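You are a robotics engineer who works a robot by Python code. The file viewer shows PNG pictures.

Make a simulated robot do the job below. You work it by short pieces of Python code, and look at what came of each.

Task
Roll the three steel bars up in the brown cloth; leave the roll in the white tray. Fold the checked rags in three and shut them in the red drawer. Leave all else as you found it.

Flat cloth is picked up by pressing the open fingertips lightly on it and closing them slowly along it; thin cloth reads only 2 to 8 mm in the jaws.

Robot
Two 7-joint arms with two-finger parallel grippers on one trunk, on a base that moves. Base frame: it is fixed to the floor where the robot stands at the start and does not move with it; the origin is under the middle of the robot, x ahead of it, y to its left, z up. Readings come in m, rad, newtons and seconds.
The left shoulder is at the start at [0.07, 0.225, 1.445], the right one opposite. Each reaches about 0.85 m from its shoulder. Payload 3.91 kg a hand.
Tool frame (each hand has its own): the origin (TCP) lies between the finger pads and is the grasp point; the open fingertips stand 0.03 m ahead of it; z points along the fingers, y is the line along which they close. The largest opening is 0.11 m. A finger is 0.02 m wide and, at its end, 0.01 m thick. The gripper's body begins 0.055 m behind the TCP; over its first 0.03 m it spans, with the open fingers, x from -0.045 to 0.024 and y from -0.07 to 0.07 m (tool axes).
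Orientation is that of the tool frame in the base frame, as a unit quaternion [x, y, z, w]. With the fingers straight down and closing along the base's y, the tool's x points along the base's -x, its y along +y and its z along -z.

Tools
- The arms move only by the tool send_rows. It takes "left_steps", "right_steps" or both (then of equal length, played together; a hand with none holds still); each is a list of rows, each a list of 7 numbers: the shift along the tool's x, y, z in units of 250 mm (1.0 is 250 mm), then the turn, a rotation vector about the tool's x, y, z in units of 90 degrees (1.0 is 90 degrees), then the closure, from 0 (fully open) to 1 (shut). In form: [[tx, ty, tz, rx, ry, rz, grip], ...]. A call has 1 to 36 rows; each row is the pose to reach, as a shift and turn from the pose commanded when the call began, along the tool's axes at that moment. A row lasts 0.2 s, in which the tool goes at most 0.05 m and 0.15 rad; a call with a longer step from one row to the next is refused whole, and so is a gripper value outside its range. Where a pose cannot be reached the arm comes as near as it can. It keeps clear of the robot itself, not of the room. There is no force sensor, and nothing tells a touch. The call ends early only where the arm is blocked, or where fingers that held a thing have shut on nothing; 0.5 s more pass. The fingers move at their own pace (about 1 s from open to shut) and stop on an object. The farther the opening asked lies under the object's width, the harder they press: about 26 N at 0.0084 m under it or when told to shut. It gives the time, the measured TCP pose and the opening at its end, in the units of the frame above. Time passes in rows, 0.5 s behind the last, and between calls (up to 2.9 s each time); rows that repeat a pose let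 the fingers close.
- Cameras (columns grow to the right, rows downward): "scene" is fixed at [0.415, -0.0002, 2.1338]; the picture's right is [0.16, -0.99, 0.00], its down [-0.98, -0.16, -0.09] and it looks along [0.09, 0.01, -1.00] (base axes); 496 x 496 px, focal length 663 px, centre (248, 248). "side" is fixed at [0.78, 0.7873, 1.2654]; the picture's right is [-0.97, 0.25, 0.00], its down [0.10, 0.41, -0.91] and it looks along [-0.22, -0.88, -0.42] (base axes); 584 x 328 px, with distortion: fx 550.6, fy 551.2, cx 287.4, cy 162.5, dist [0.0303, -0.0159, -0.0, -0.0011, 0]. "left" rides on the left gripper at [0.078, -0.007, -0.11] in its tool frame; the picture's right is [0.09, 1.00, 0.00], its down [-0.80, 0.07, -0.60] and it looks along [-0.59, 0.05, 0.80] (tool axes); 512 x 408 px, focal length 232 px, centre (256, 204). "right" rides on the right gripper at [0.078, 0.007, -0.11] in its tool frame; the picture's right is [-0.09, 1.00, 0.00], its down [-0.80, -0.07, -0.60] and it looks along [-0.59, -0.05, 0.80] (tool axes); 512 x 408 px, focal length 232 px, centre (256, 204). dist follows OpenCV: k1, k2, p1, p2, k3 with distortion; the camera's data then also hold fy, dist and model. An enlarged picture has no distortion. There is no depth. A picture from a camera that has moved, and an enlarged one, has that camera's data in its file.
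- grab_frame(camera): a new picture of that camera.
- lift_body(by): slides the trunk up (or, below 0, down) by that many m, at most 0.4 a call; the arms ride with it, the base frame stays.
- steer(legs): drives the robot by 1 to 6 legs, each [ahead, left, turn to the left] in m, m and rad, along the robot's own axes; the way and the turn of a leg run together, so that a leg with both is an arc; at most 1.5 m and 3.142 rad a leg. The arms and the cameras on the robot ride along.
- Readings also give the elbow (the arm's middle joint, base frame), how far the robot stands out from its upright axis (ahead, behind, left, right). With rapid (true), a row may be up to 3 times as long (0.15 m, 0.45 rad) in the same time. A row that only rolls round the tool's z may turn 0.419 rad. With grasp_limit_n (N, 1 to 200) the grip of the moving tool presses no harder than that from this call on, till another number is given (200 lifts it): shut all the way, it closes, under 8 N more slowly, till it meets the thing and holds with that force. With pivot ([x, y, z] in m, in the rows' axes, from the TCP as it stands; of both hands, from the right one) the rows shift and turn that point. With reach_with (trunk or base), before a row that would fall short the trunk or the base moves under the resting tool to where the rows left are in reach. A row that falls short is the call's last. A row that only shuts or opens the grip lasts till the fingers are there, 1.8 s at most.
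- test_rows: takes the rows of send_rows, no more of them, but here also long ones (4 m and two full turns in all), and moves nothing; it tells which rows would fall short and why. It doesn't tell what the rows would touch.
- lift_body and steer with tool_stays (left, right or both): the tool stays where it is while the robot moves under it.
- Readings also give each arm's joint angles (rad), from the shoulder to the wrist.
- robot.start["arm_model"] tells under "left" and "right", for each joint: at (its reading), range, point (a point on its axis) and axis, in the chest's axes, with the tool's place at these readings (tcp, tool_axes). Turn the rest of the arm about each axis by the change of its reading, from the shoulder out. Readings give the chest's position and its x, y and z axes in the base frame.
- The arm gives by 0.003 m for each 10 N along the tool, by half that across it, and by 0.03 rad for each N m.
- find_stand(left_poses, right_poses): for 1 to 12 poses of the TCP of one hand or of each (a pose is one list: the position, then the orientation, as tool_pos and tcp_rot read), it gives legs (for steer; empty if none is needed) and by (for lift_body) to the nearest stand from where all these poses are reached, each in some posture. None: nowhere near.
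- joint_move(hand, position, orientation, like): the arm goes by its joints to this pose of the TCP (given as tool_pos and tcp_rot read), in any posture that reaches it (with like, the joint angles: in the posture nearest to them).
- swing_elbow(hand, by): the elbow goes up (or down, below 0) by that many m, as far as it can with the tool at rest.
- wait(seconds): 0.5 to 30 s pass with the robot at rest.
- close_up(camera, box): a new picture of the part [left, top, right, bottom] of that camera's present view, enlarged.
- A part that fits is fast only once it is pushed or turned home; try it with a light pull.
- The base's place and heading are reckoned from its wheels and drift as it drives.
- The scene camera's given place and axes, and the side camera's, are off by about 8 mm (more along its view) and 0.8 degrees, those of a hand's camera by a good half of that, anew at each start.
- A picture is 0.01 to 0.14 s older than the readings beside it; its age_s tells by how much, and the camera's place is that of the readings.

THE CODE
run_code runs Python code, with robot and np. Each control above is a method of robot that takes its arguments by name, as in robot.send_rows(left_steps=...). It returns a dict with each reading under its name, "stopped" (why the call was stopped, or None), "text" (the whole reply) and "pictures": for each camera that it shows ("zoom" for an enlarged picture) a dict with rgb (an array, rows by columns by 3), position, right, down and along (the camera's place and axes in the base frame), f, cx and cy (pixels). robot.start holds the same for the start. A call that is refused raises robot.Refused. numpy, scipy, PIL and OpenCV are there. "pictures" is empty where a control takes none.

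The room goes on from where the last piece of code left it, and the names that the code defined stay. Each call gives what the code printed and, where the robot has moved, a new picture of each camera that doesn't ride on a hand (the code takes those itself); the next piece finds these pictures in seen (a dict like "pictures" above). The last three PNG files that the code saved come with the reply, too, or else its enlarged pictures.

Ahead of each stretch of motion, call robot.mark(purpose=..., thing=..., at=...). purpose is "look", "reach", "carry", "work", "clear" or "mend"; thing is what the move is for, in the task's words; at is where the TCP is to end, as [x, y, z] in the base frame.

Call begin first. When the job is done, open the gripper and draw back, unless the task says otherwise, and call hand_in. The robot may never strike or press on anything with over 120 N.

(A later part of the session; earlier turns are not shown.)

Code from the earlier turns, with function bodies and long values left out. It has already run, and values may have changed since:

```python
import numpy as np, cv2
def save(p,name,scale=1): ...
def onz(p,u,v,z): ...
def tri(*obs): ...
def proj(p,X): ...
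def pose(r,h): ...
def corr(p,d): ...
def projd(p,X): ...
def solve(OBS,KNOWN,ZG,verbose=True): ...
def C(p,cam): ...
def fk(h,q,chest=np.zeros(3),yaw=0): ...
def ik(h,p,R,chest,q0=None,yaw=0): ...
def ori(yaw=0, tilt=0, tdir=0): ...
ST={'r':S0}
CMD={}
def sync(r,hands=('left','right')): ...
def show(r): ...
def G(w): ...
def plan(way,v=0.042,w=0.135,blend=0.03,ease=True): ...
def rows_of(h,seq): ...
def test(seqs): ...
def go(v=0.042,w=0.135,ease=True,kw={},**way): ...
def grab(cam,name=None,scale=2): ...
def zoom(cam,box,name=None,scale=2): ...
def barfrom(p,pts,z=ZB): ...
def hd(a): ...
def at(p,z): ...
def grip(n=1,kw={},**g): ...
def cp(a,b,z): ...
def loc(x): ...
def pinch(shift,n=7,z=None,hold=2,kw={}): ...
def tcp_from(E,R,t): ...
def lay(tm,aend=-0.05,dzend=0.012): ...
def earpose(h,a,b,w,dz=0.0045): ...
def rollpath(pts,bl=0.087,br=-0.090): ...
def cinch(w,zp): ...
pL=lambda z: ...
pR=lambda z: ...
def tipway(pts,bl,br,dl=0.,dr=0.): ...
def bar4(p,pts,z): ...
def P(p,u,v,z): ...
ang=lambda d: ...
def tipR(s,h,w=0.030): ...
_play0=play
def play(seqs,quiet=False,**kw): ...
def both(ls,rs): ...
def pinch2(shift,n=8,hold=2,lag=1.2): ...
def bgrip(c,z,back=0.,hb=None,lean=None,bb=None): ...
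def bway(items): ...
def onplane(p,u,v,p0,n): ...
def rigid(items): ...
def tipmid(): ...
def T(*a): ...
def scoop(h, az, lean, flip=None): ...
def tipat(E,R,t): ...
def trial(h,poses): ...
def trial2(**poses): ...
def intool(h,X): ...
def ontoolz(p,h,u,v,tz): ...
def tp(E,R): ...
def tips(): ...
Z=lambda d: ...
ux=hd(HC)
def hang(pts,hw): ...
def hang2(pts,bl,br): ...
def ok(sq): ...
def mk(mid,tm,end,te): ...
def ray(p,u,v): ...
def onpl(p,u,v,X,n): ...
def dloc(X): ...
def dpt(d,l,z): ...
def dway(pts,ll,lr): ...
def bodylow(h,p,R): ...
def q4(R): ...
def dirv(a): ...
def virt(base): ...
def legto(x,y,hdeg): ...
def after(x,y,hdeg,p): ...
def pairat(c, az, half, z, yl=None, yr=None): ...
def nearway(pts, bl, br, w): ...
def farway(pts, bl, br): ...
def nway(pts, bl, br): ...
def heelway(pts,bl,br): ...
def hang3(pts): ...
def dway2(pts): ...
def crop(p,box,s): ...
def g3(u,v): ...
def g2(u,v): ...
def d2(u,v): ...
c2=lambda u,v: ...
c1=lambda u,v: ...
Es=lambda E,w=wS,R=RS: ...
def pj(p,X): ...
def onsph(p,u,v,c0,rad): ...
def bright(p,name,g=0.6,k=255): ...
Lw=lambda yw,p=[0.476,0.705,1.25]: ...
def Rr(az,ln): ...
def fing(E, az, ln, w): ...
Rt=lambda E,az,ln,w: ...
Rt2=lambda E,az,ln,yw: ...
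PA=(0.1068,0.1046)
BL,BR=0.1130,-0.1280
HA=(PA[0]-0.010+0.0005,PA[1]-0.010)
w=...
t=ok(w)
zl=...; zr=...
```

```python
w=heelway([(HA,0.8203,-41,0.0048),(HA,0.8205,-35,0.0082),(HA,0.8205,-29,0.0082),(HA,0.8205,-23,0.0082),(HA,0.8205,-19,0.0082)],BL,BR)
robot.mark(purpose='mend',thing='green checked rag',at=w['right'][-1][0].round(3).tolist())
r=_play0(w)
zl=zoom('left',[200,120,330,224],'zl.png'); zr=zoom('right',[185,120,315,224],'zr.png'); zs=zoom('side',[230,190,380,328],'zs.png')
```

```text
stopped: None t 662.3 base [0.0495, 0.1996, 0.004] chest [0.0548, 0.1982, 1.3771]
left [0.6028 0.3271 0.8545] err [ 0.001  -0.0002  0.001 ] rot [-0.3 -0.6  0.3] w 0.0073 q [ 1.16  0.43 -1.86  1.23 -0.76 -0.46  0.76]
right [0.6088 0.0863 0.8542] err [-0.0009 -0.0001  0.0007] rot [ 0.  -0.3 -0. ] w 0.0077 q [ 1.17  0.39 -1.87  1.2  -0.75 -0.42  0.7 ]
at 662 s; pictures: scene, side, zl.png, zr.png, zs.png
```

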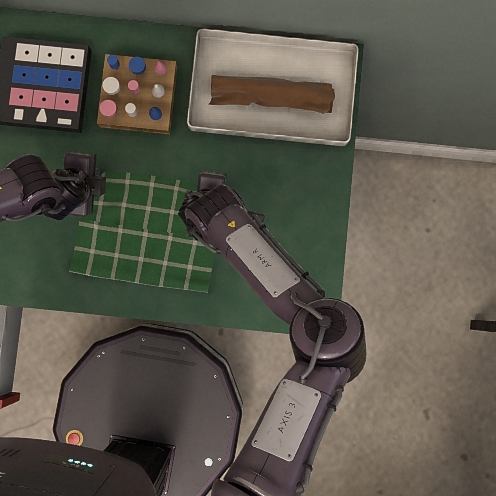

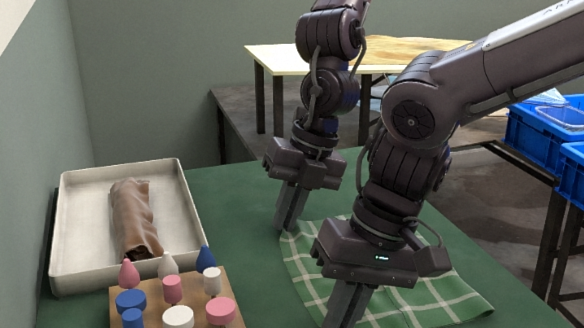

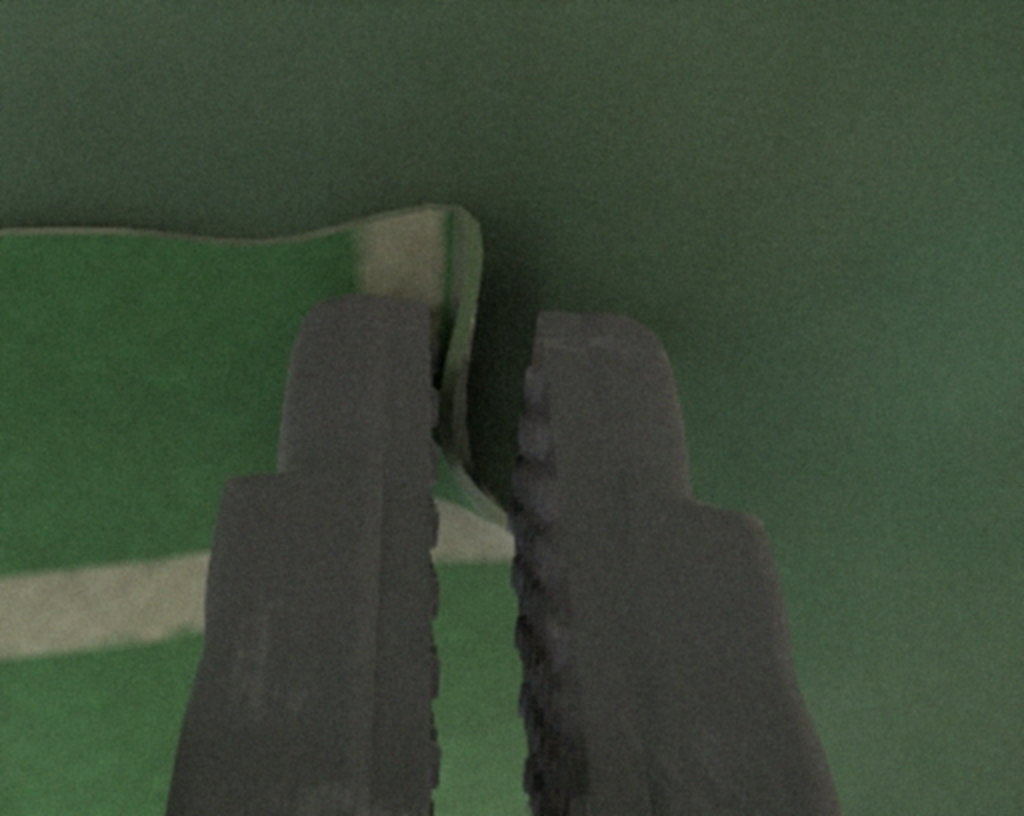

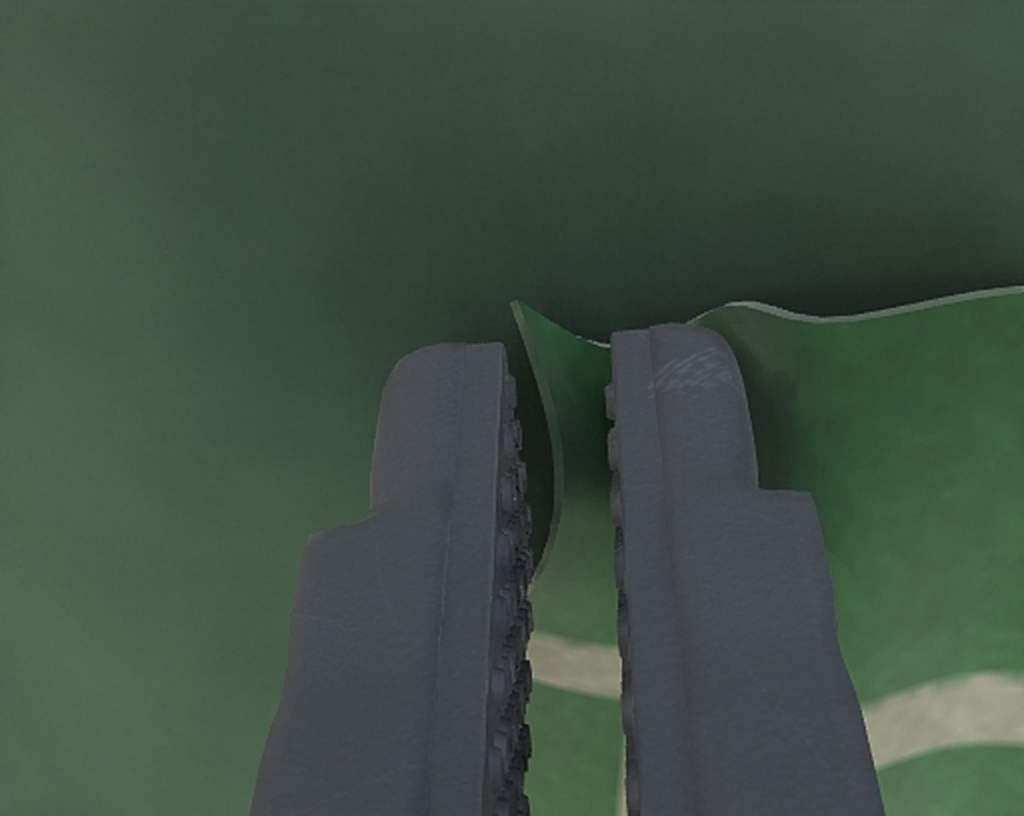

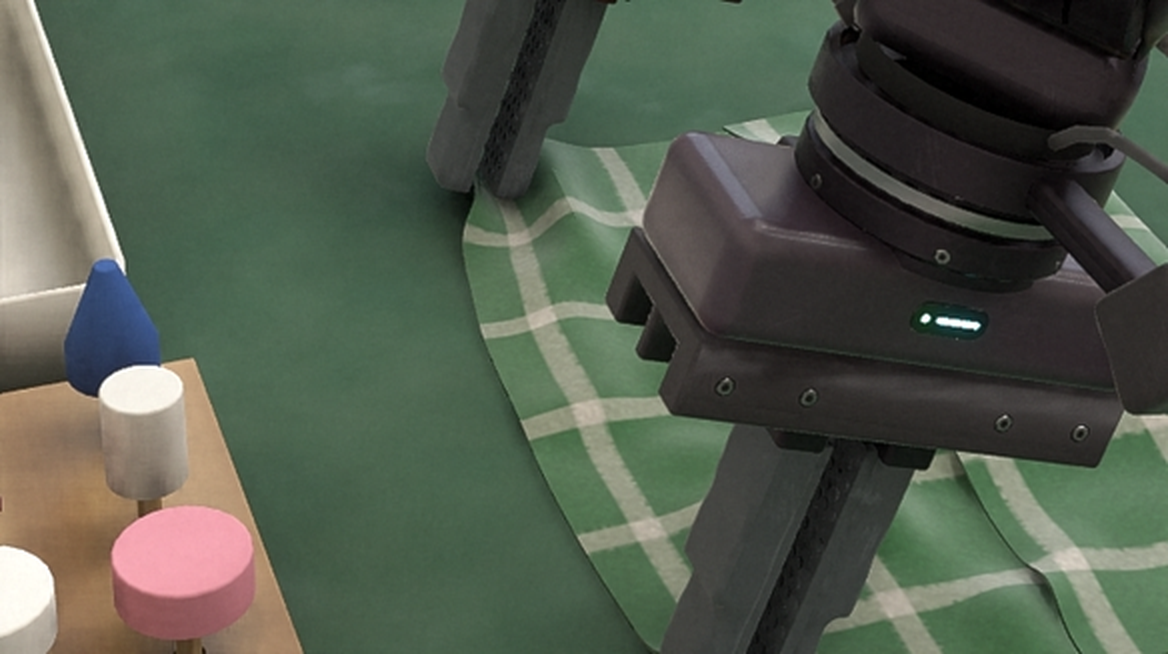

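```python
w=heelway([(HA,0.8207,-13,0.0082),(HA,0.8208,-7,0.0082),(HA,0.8208,-3,0.0082),(HA,0.8208,-3,0.004),((HA[0]+0.001,HA[1]+0.001),0.8208,-3,0.002),((HA[0]+0.001,HA[1]+0.001),0.8208,-3,0.002)],BL,BR)
for h in w: w[h]=[(p,R,g if i<3 else 1.0) for i,(p,R,g) in enumerate(w[h])]
robot.mark(purpose='mend',thing='green checked rag',at=w['right'][-1][0].round(3).tolist())
r=_play0(w)
zl=zoom('left',[200,120,330,224],'zl.png'); zr=zoom('right',[185,120,315,224],'zr.png'); zs=zoom('side',[230,190,380,328],'zs.png')
```

```text
stopped: None t 663.6 base [0.0495, 0.1996, 0.004] chest [0.0552, 0.1981, 1.3771]
left [0.6105 0.3276 0.8526] err [0.0018 0.     0.0013] rot [-0.3 -0.5  0.3] w 0.0019 q [ 1.17  0.24 -1.79  0.86 -1.02 -0.13  0.67]
right [0.6162 0.0856 0.8519] err [-0.0003 -0.0011  0.0006] rot [ 0.2 -0.3 -0.3] w 0.0019 q [ 1.17  0.19 -1.82  0.79 -1.02 -0.1   0.6 ]
at 664 s; pictures: scene, side, zl.png, zr.png, zs.png
```

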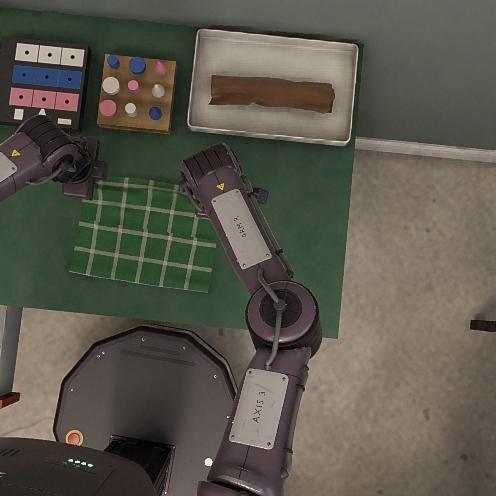

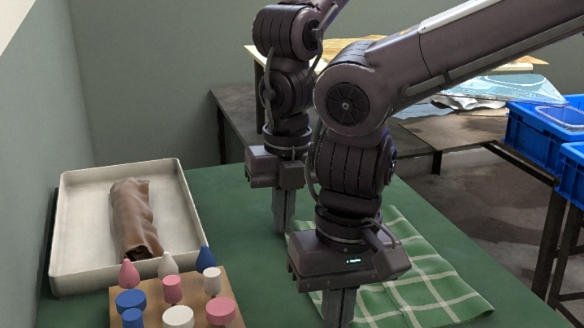

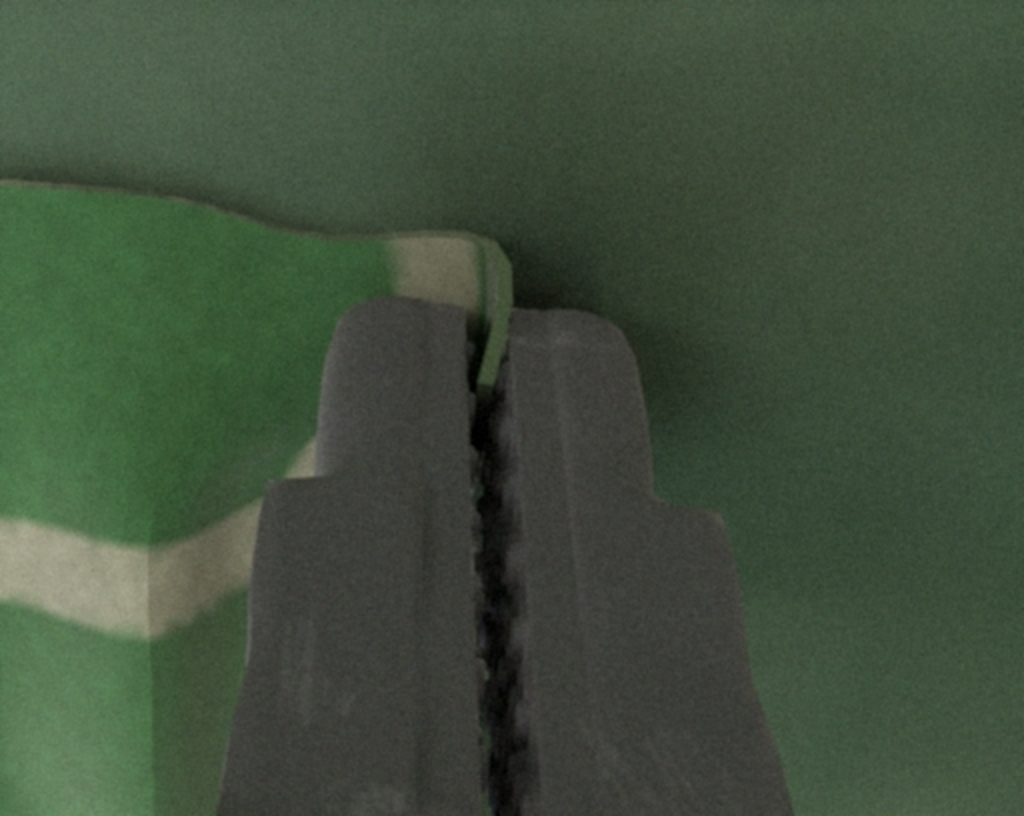

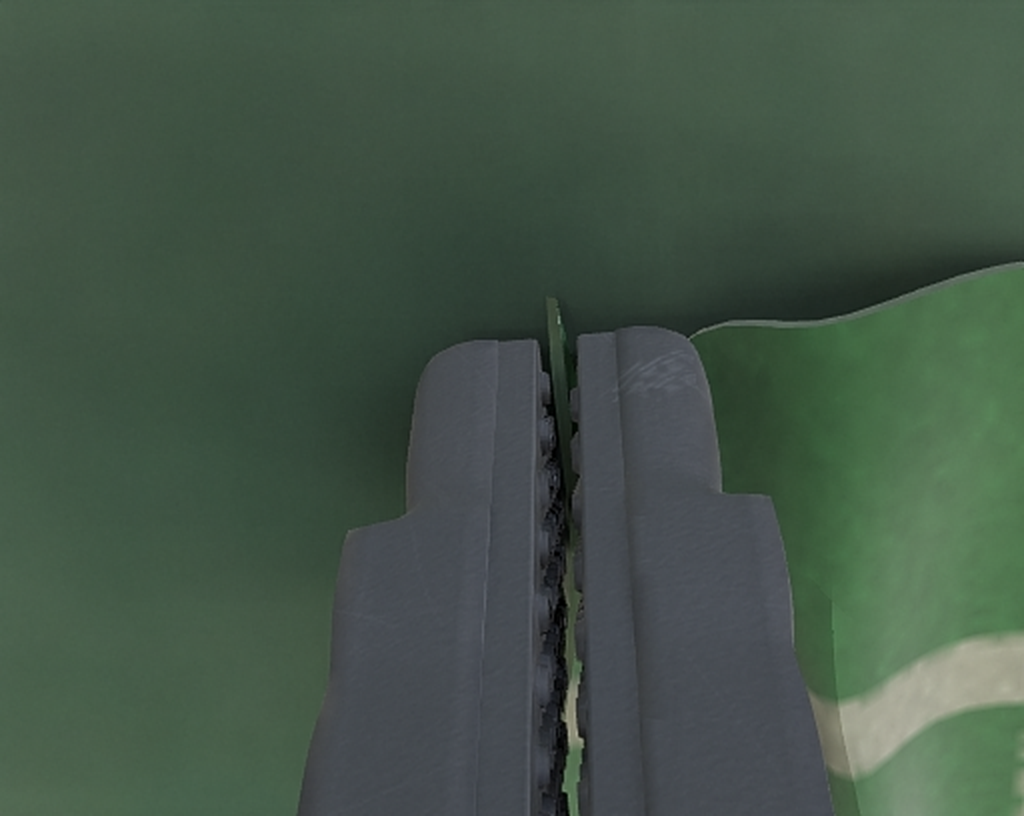

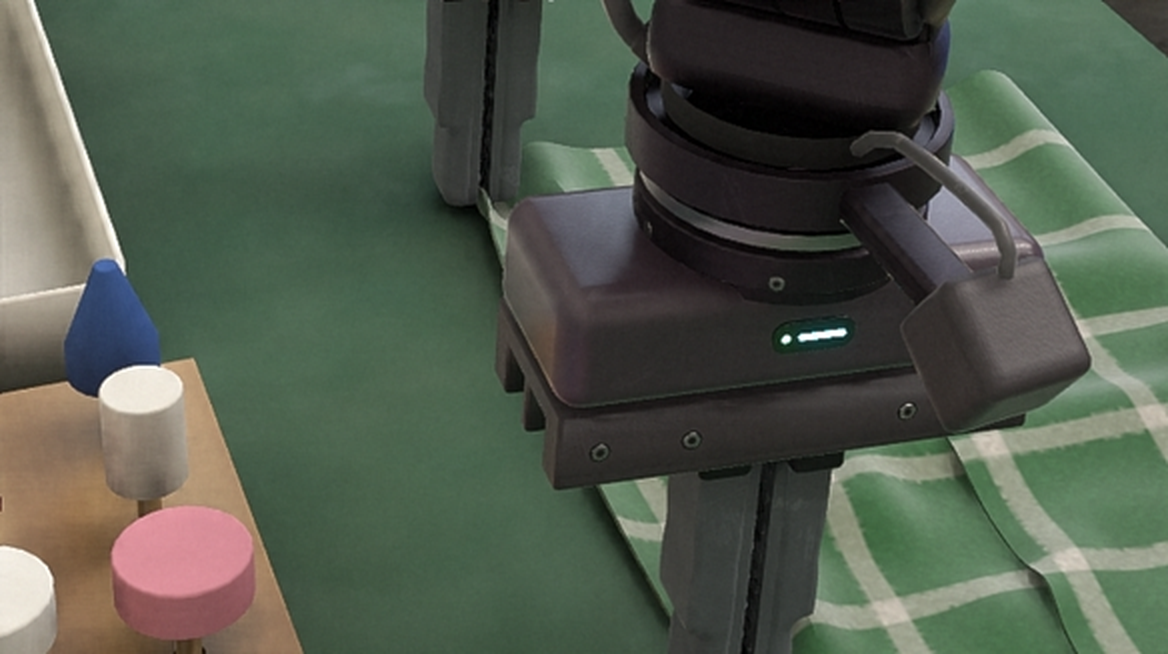

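```python
pts=[(0.104,0.022,-5,(0.1135,-0.128),None),(0.088,0.056,-10,(0.114,-0.128),None),((0.036,0.033),0.080,-20,(0.115,-0.128),None),((-0.020,-0.025),0.064,-32,(0.116,-0.127),None),((-0.058,-0.066),0.023,-40,(0.117,-0.127),None)]
sq=plan(hang3(pts),v=[0.014,0.02,0.022,0.02,0.016])
t=ok(sq); print(t)
if t.startswith('ok'):
    robot.mark(purpose='work',thing='green checked rag',at=sq['right'][-1][0].round(3).tolist())
    r=play(sq)
    pl=grab('left','l.png'); pr=grab('right','r.png'); s=zoom('scene',[30,170,250,330],'s.png')
```

```text
ok 16
stopped: None t 668.0 base [0.0495, 0.1996, 0.004] chest [0.0535, 0.1982, 1.3769]
left [0.4252 0.3234 0.8653] err [ 0.0015 -0.0001 -0.0017] rot [-0.   0.1  0.3] w 0.0019 q [ 1.23  0.51 -2.43  1.89 -0.08 -1.2   0.83]
right [0.4268 0.0801 0.8657] err [ 0.0005  0.0007 -0.0013] rot [ 0.2 -0.3 -0.3] w 0.0019 q [ 1.25  0.5  -2.49  1.9   0.08 -1.16  0.67]
at 668 s; pictures: scene, side, l.png, r.png, s.png
```

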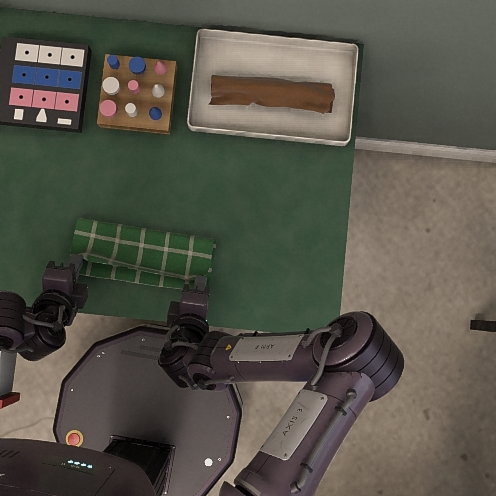

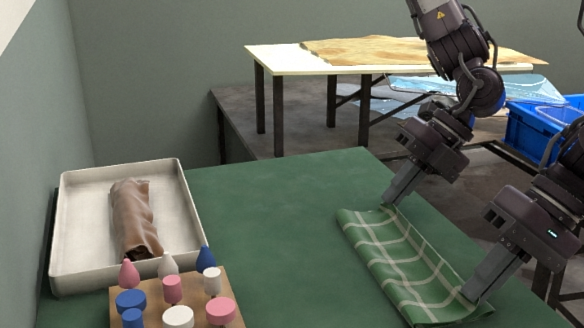

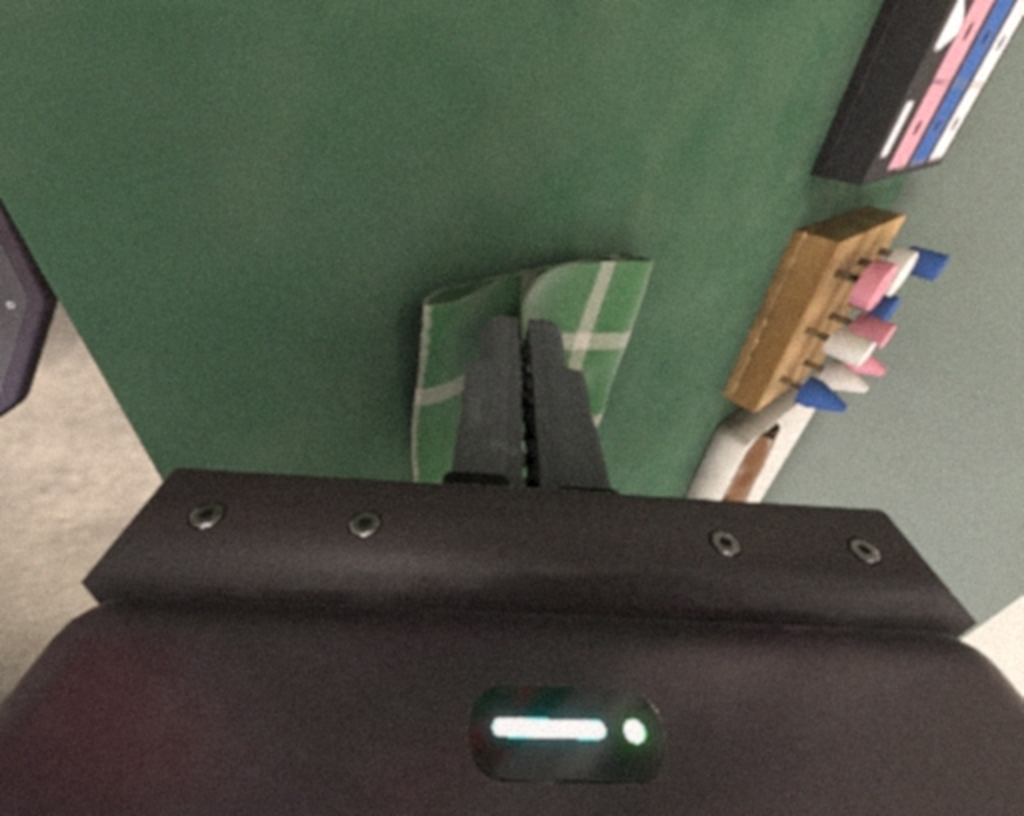

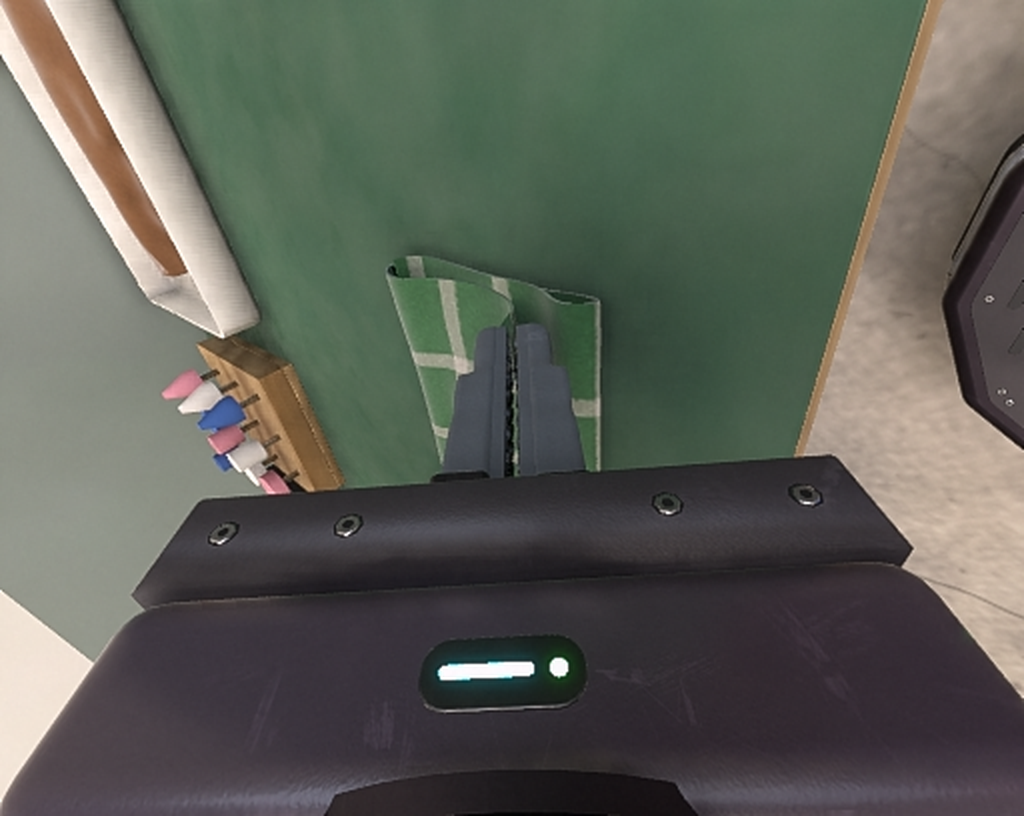

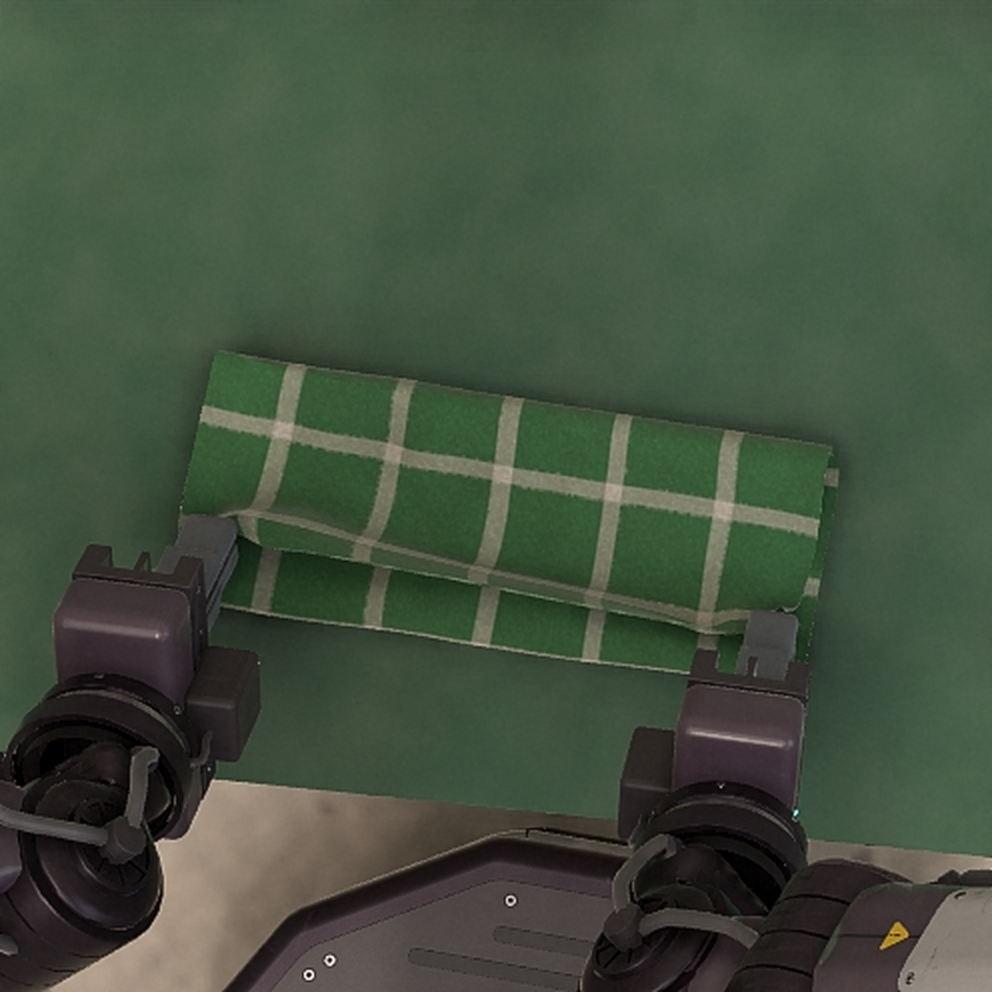

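```python
g=G(0.026)
pts=[((-0.062,-0.070),0.025,-40,(0.117,-0.127),g),((-0.085,-0.092),0.025,-38,(0.117,-0.127),g),((-0.092,-0.098),0.036,-25,(0.117,-0.127),G(0.035)),((-0.066,-0.072),0.040,-2,(0.117,-0.127),G(0.05))]
sq=plan(hang3(pts),v=[0.008,0.012,0.015,0.02])
sq={h:[(CMD[h][0]+np.array([0,0,0.001]),CMD[h][1],g)]+[(p,R,min(gg,g)) for p,R,gg in sq[h]] for h in sq}
t=ok(sq); print(t)
if t.startswith('ok'):
    robot.mark(purpose='clear',thing='green checked rag',at=sq['right'][-1][0].round(3).tolist())
    r=play(sq)
    zl=zoom('left',[160,80,400,260],'zl.png'); zr=zoom('right',[110,80,350,260],'zr.png'); zs=zoom('side',[300,170,560,328],'zs.png')
```

```text
ok 11
stopped: None t 670.9 base [0.0495, 0.1996, 0.004] chest [0.0539, 0.1984, 1.3777]
left [0.4346 0.324  0.8894] err [ 0.0007  0.     -0.0016] rot [-0.2 -0.3  0. ] w 0.0488 q [ 1.03  0.63 -1.65  1.71 -1.18 -0.52  1.04]
right [0.4384 0.0809 0.8902] err [-0.0002  0.001  -0.0008] rot [ 0.   0.1 -0.1] w 0.0486 q [ 1.06  0.61 -1.69  1.7  -1.18 -0.49  0.98]
at 671 s; pictures: scene, side, zl.png, zr.png, zs.png
```

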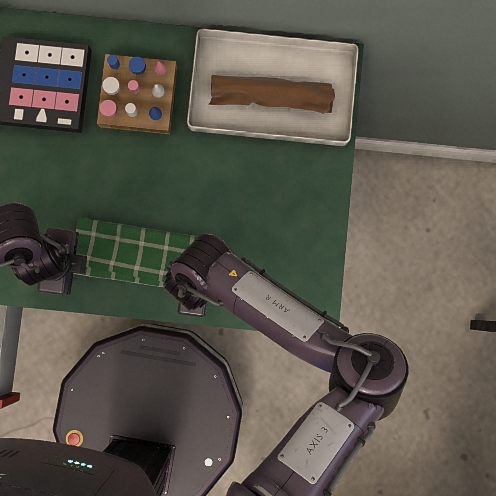

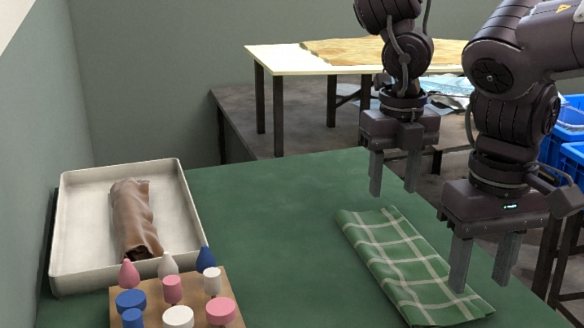

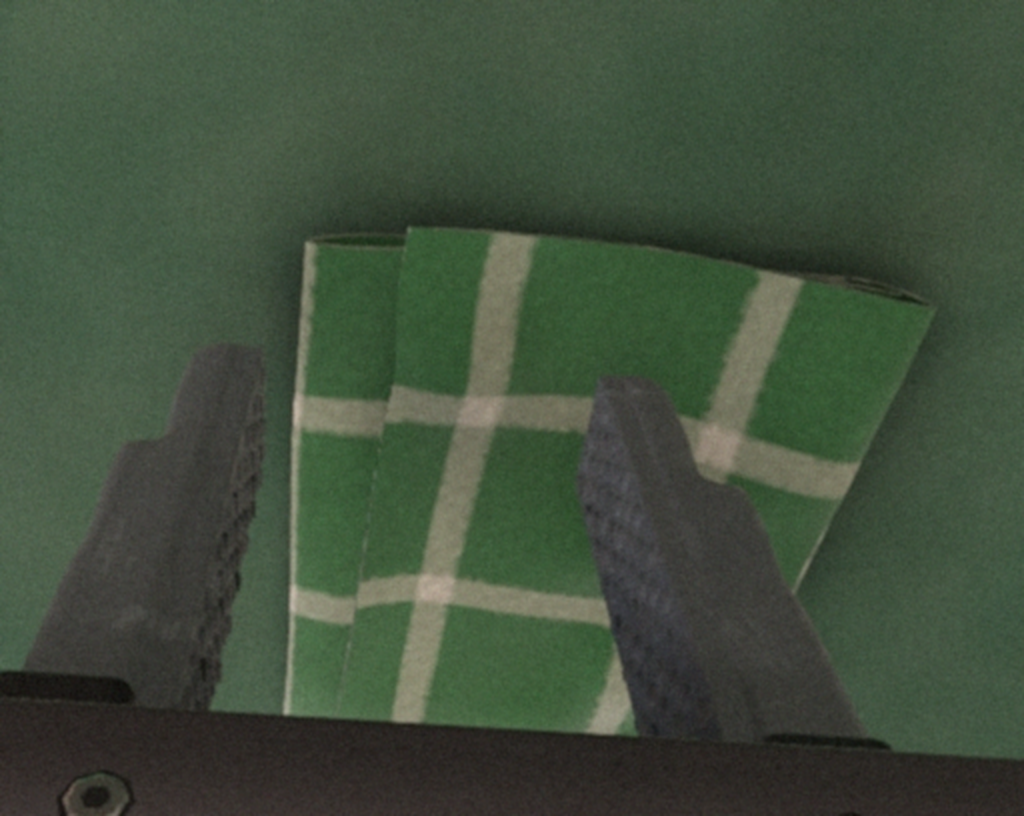

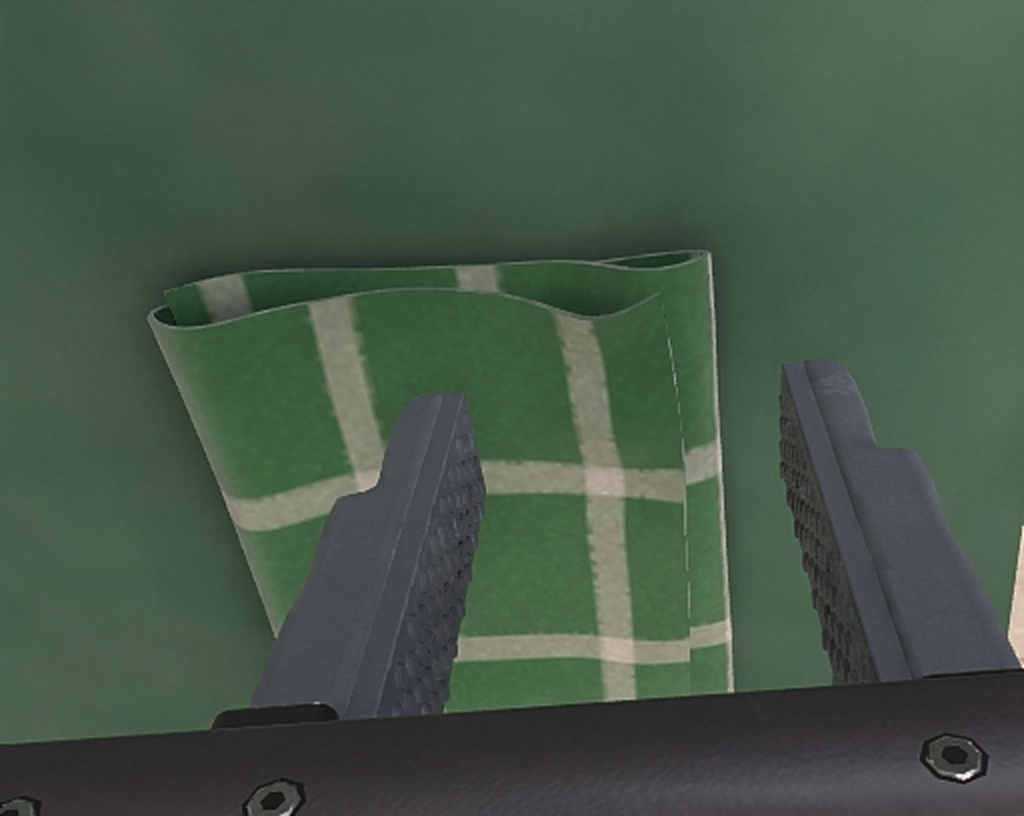

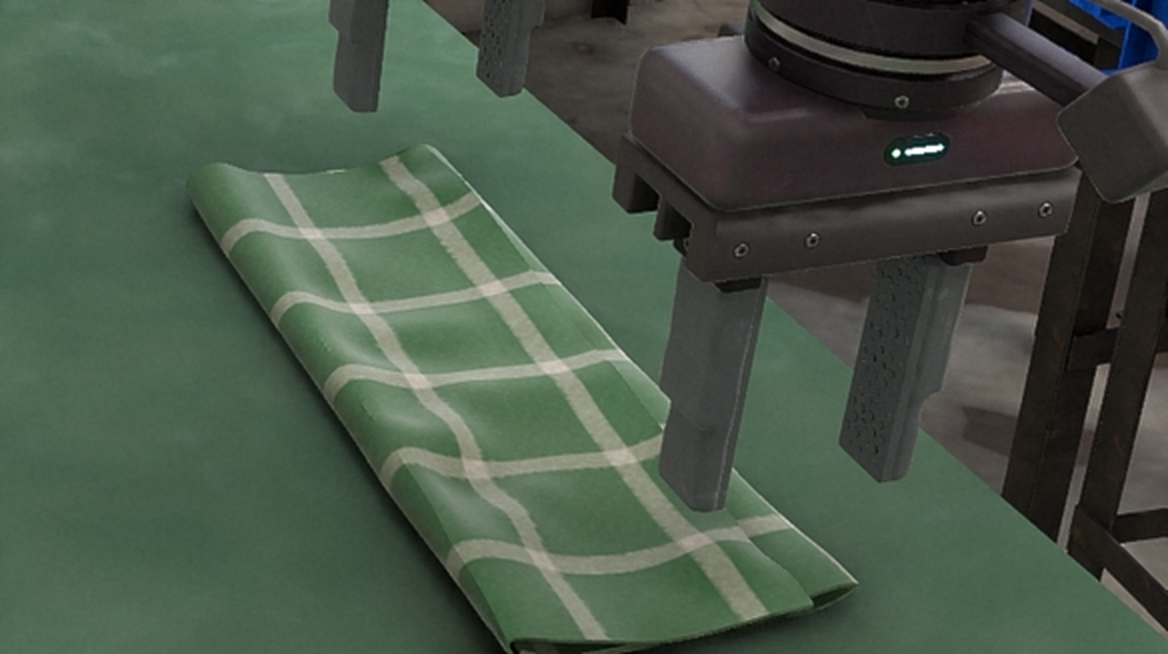

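```python
for nm,u,v,z in (('crease',306,241,0.827),('crease35',294,415,0.827),('flap',408,228,0.829),('flap35',390,400,0.829),('far',934,309,0.828)): print('L',nm,loc(P(zl,u,v,z)).round(4))
for nm,u,v,z in (('crease',711,253,0.827),('crease35',720,460,0.827),('flap',660,292,0.833),('flap35',685,485,0.831),('far',148,317,0.828)): print('R',nm,loc(P(zr,u,v,z)).round(4))
```

```text
L crease [-0.0855  0.131   0.827 ]
L crease35 [-0.0869  0.0976  0.827 ]
L flap [-0.0687  0.1351  0.829 ]
L flap35 [-0.0693  0.1031  0.829 ]
L far [0.0264 0.1274 0.828 ]
R crease [-0.0881 -0.142   0.827 ]
R crease35 [-0.0881 -0.099   0.827 ]
R flap [-0.0787 -0.138   0.833 ]
R flap35 [-0.0807 -0.0961  0.831 ]
R far [ 0.0173 -0.139   0.828 ]
at 671 s; pictures: none, as the robot has not moved
```

```python
g=G(0.050)
sq=plan(hang3([((-0.0675,-0.0695),0.008,-2,(0.117,-0.1255),g),((-0.0675,-0.0695),0.0008,-2,(0.117,-0.1255),g)]),v=[0.014,0.006])
robot.mark(purpose='reach',thing='green checked rag',at=(sq['right'][-1][0]+ux*0.019).round(3).tolist())
r=play(sq)
r=pinch2({'left':ux*0.019,'right':ux*0.019},n=11,hold=2,lag=0.3)
zl=zoom('left',[160,80,400,260],'zl.png'); zr=zoom('right',[110,80,350,260],'zr.png'); zs=zoom('side',[300,170,560,328],'zs.png')
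```

```text
stopped: None t 672.4 base [0.0495, 0.1996, 0.004] chest [0.0527, 0.1983, 1.3779]
left [0.4333 0.3234 0.852 ] err [ 0.0009 -0.0005  0.0002] rot [-0.  -0.6  0.1] w 0.049 q [ 0.97  0.6  -1.68  1.61 -1.07 -0.55  0.95]
right [0.4409 0.0827 0.852 ] err [-0.0001  0.0012  0.0002] rot [ 0.  -0.2 -0.1] w 0.0486 q [ 1.    0.56 -1.72  1.58 -1.07 -0.51  0.89]
stopped: None t 675.0 base [0.0493, 0.1997, 0.004] chest [0.0505, 0.1989, 1.3777]
left [0.4503 0.3241 0.8529] err [-0.0011 -0.0006  0.0011] rot [-0.3  0.1  0. ] w 0.0049 q [ 0.98  0.57 -1.66  1.55 -1.09 -0.5   0.91]
right [0.4583 0.0861 0.8537] err [-0.0017  0.0037  0.0019] rot [0.3 0.1 0. ] w 0.0054 q [ 1.02  0.53 -1.7   1.52 -1.08 -0.47  0.86]
at 675 s; pictures: scene, side, zl.png, zr.png, zs.png
```

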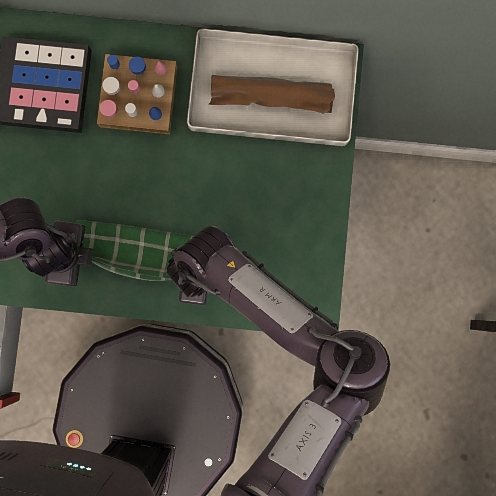

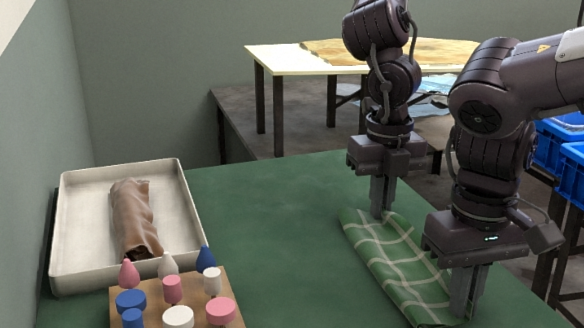

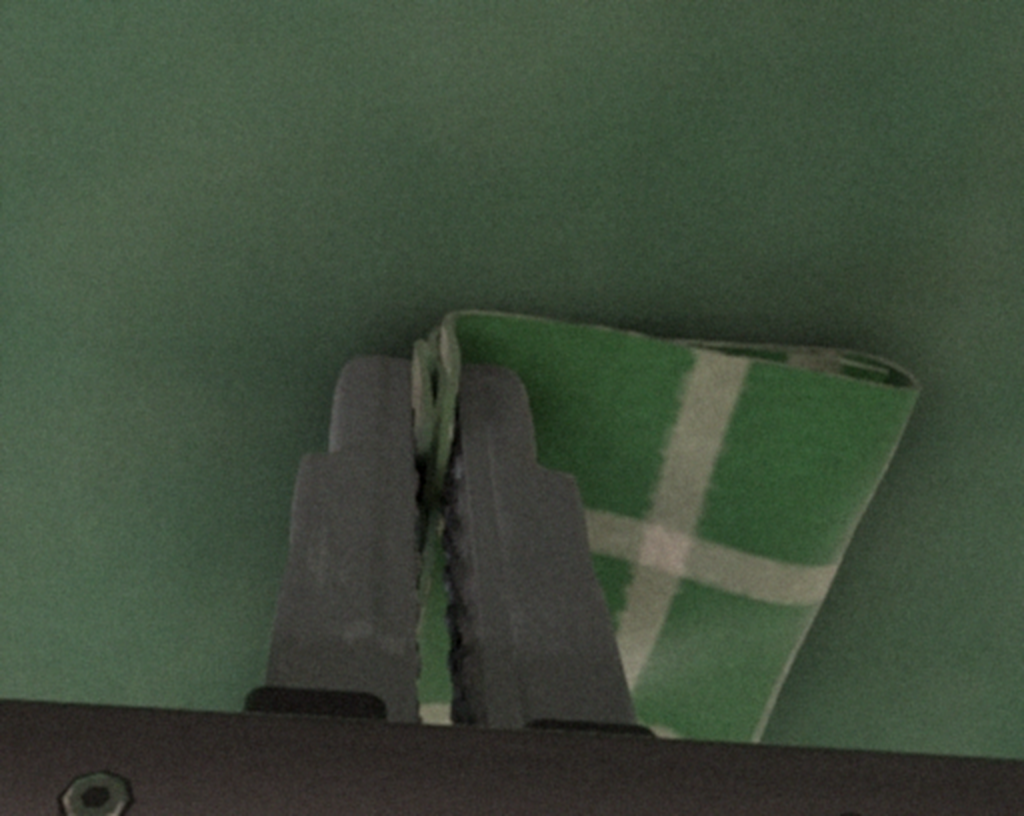

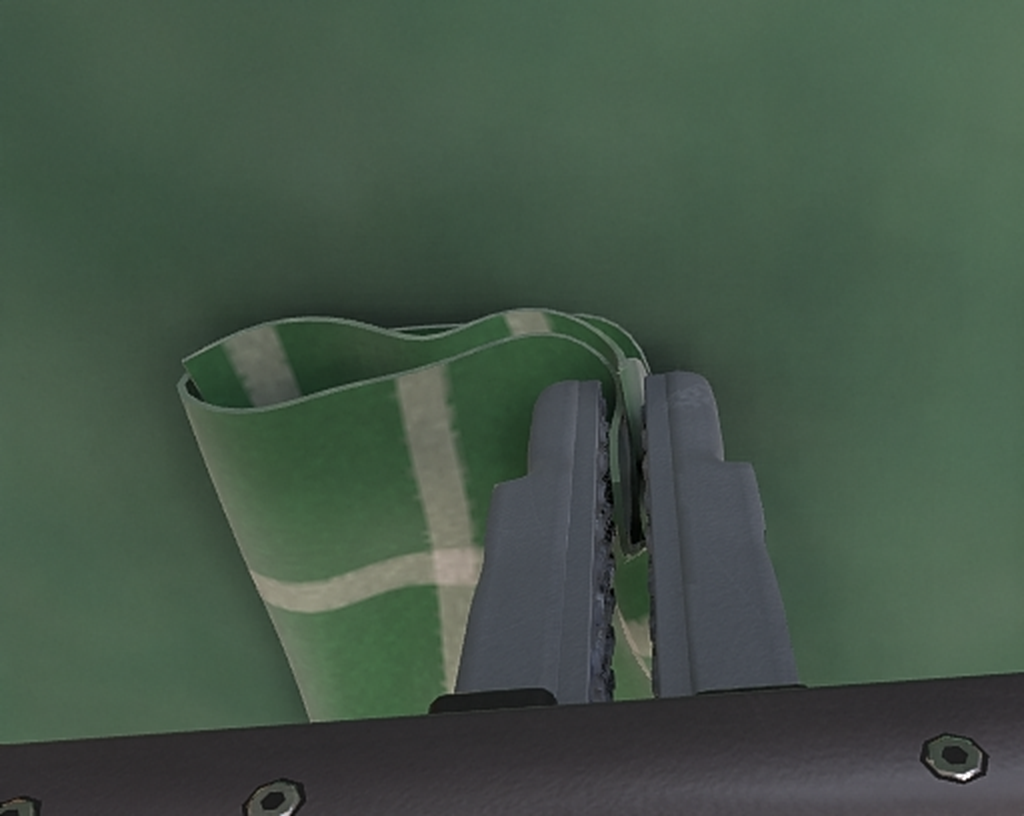

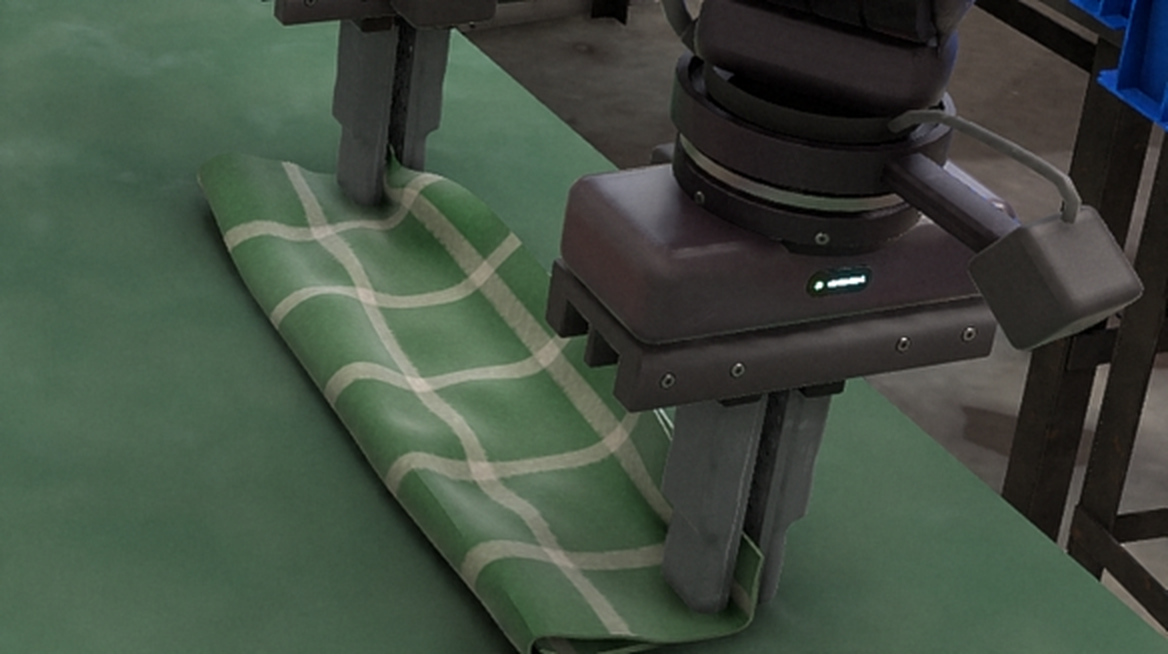

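```python
pts=[((-0.046,-0.048),0.02,-2,(0.117,-0.124),None),(-0.025,0.065,0,(0.117,-0.124),None),(-0.022,0.12,0,(0.117,-0.124),None)]
sq=plan(hang3(pts),v=[0.014,0.02,0.022])
t=ok(sq); print(t)
robot.mark(purpose='carry',thing='green checked rag',at=sq['right'][-1][0].round(3).tolist())
r=play(sq)
zl=zoom('left',[180,80,340,207],'zl.png'); zr=zoom('right',[175,80,335,207],'zr.png'); zs=zoom('side',[300,100,584,300],'zs.png')
```

```text
ok 9
stopped: None t 677.4 base [0.0494, 0.1997, 0.004] chest [0.0545, 0.1983, 1.3778]
left [0.4789 0.3265 0.9697] err [-0.      0.0006 -0.0013] rot [-0.2 -0.3  0.1] w 0.0051 q [ 1.34  0.61 -1.75  1.74 -1.29 -0.25  1.15]
right [0.4893 0.0859 0.9698] err [-0.0001  0.0007 -0.0012] rot [-0.   0.2 -0.1] w 0.0036 q [ 1.37  0.55 -1.78  1.69 -1.27 -0.21  1.09]
at 678 s; pictures: scene, side, zl.png, zr.png, zs.png
```

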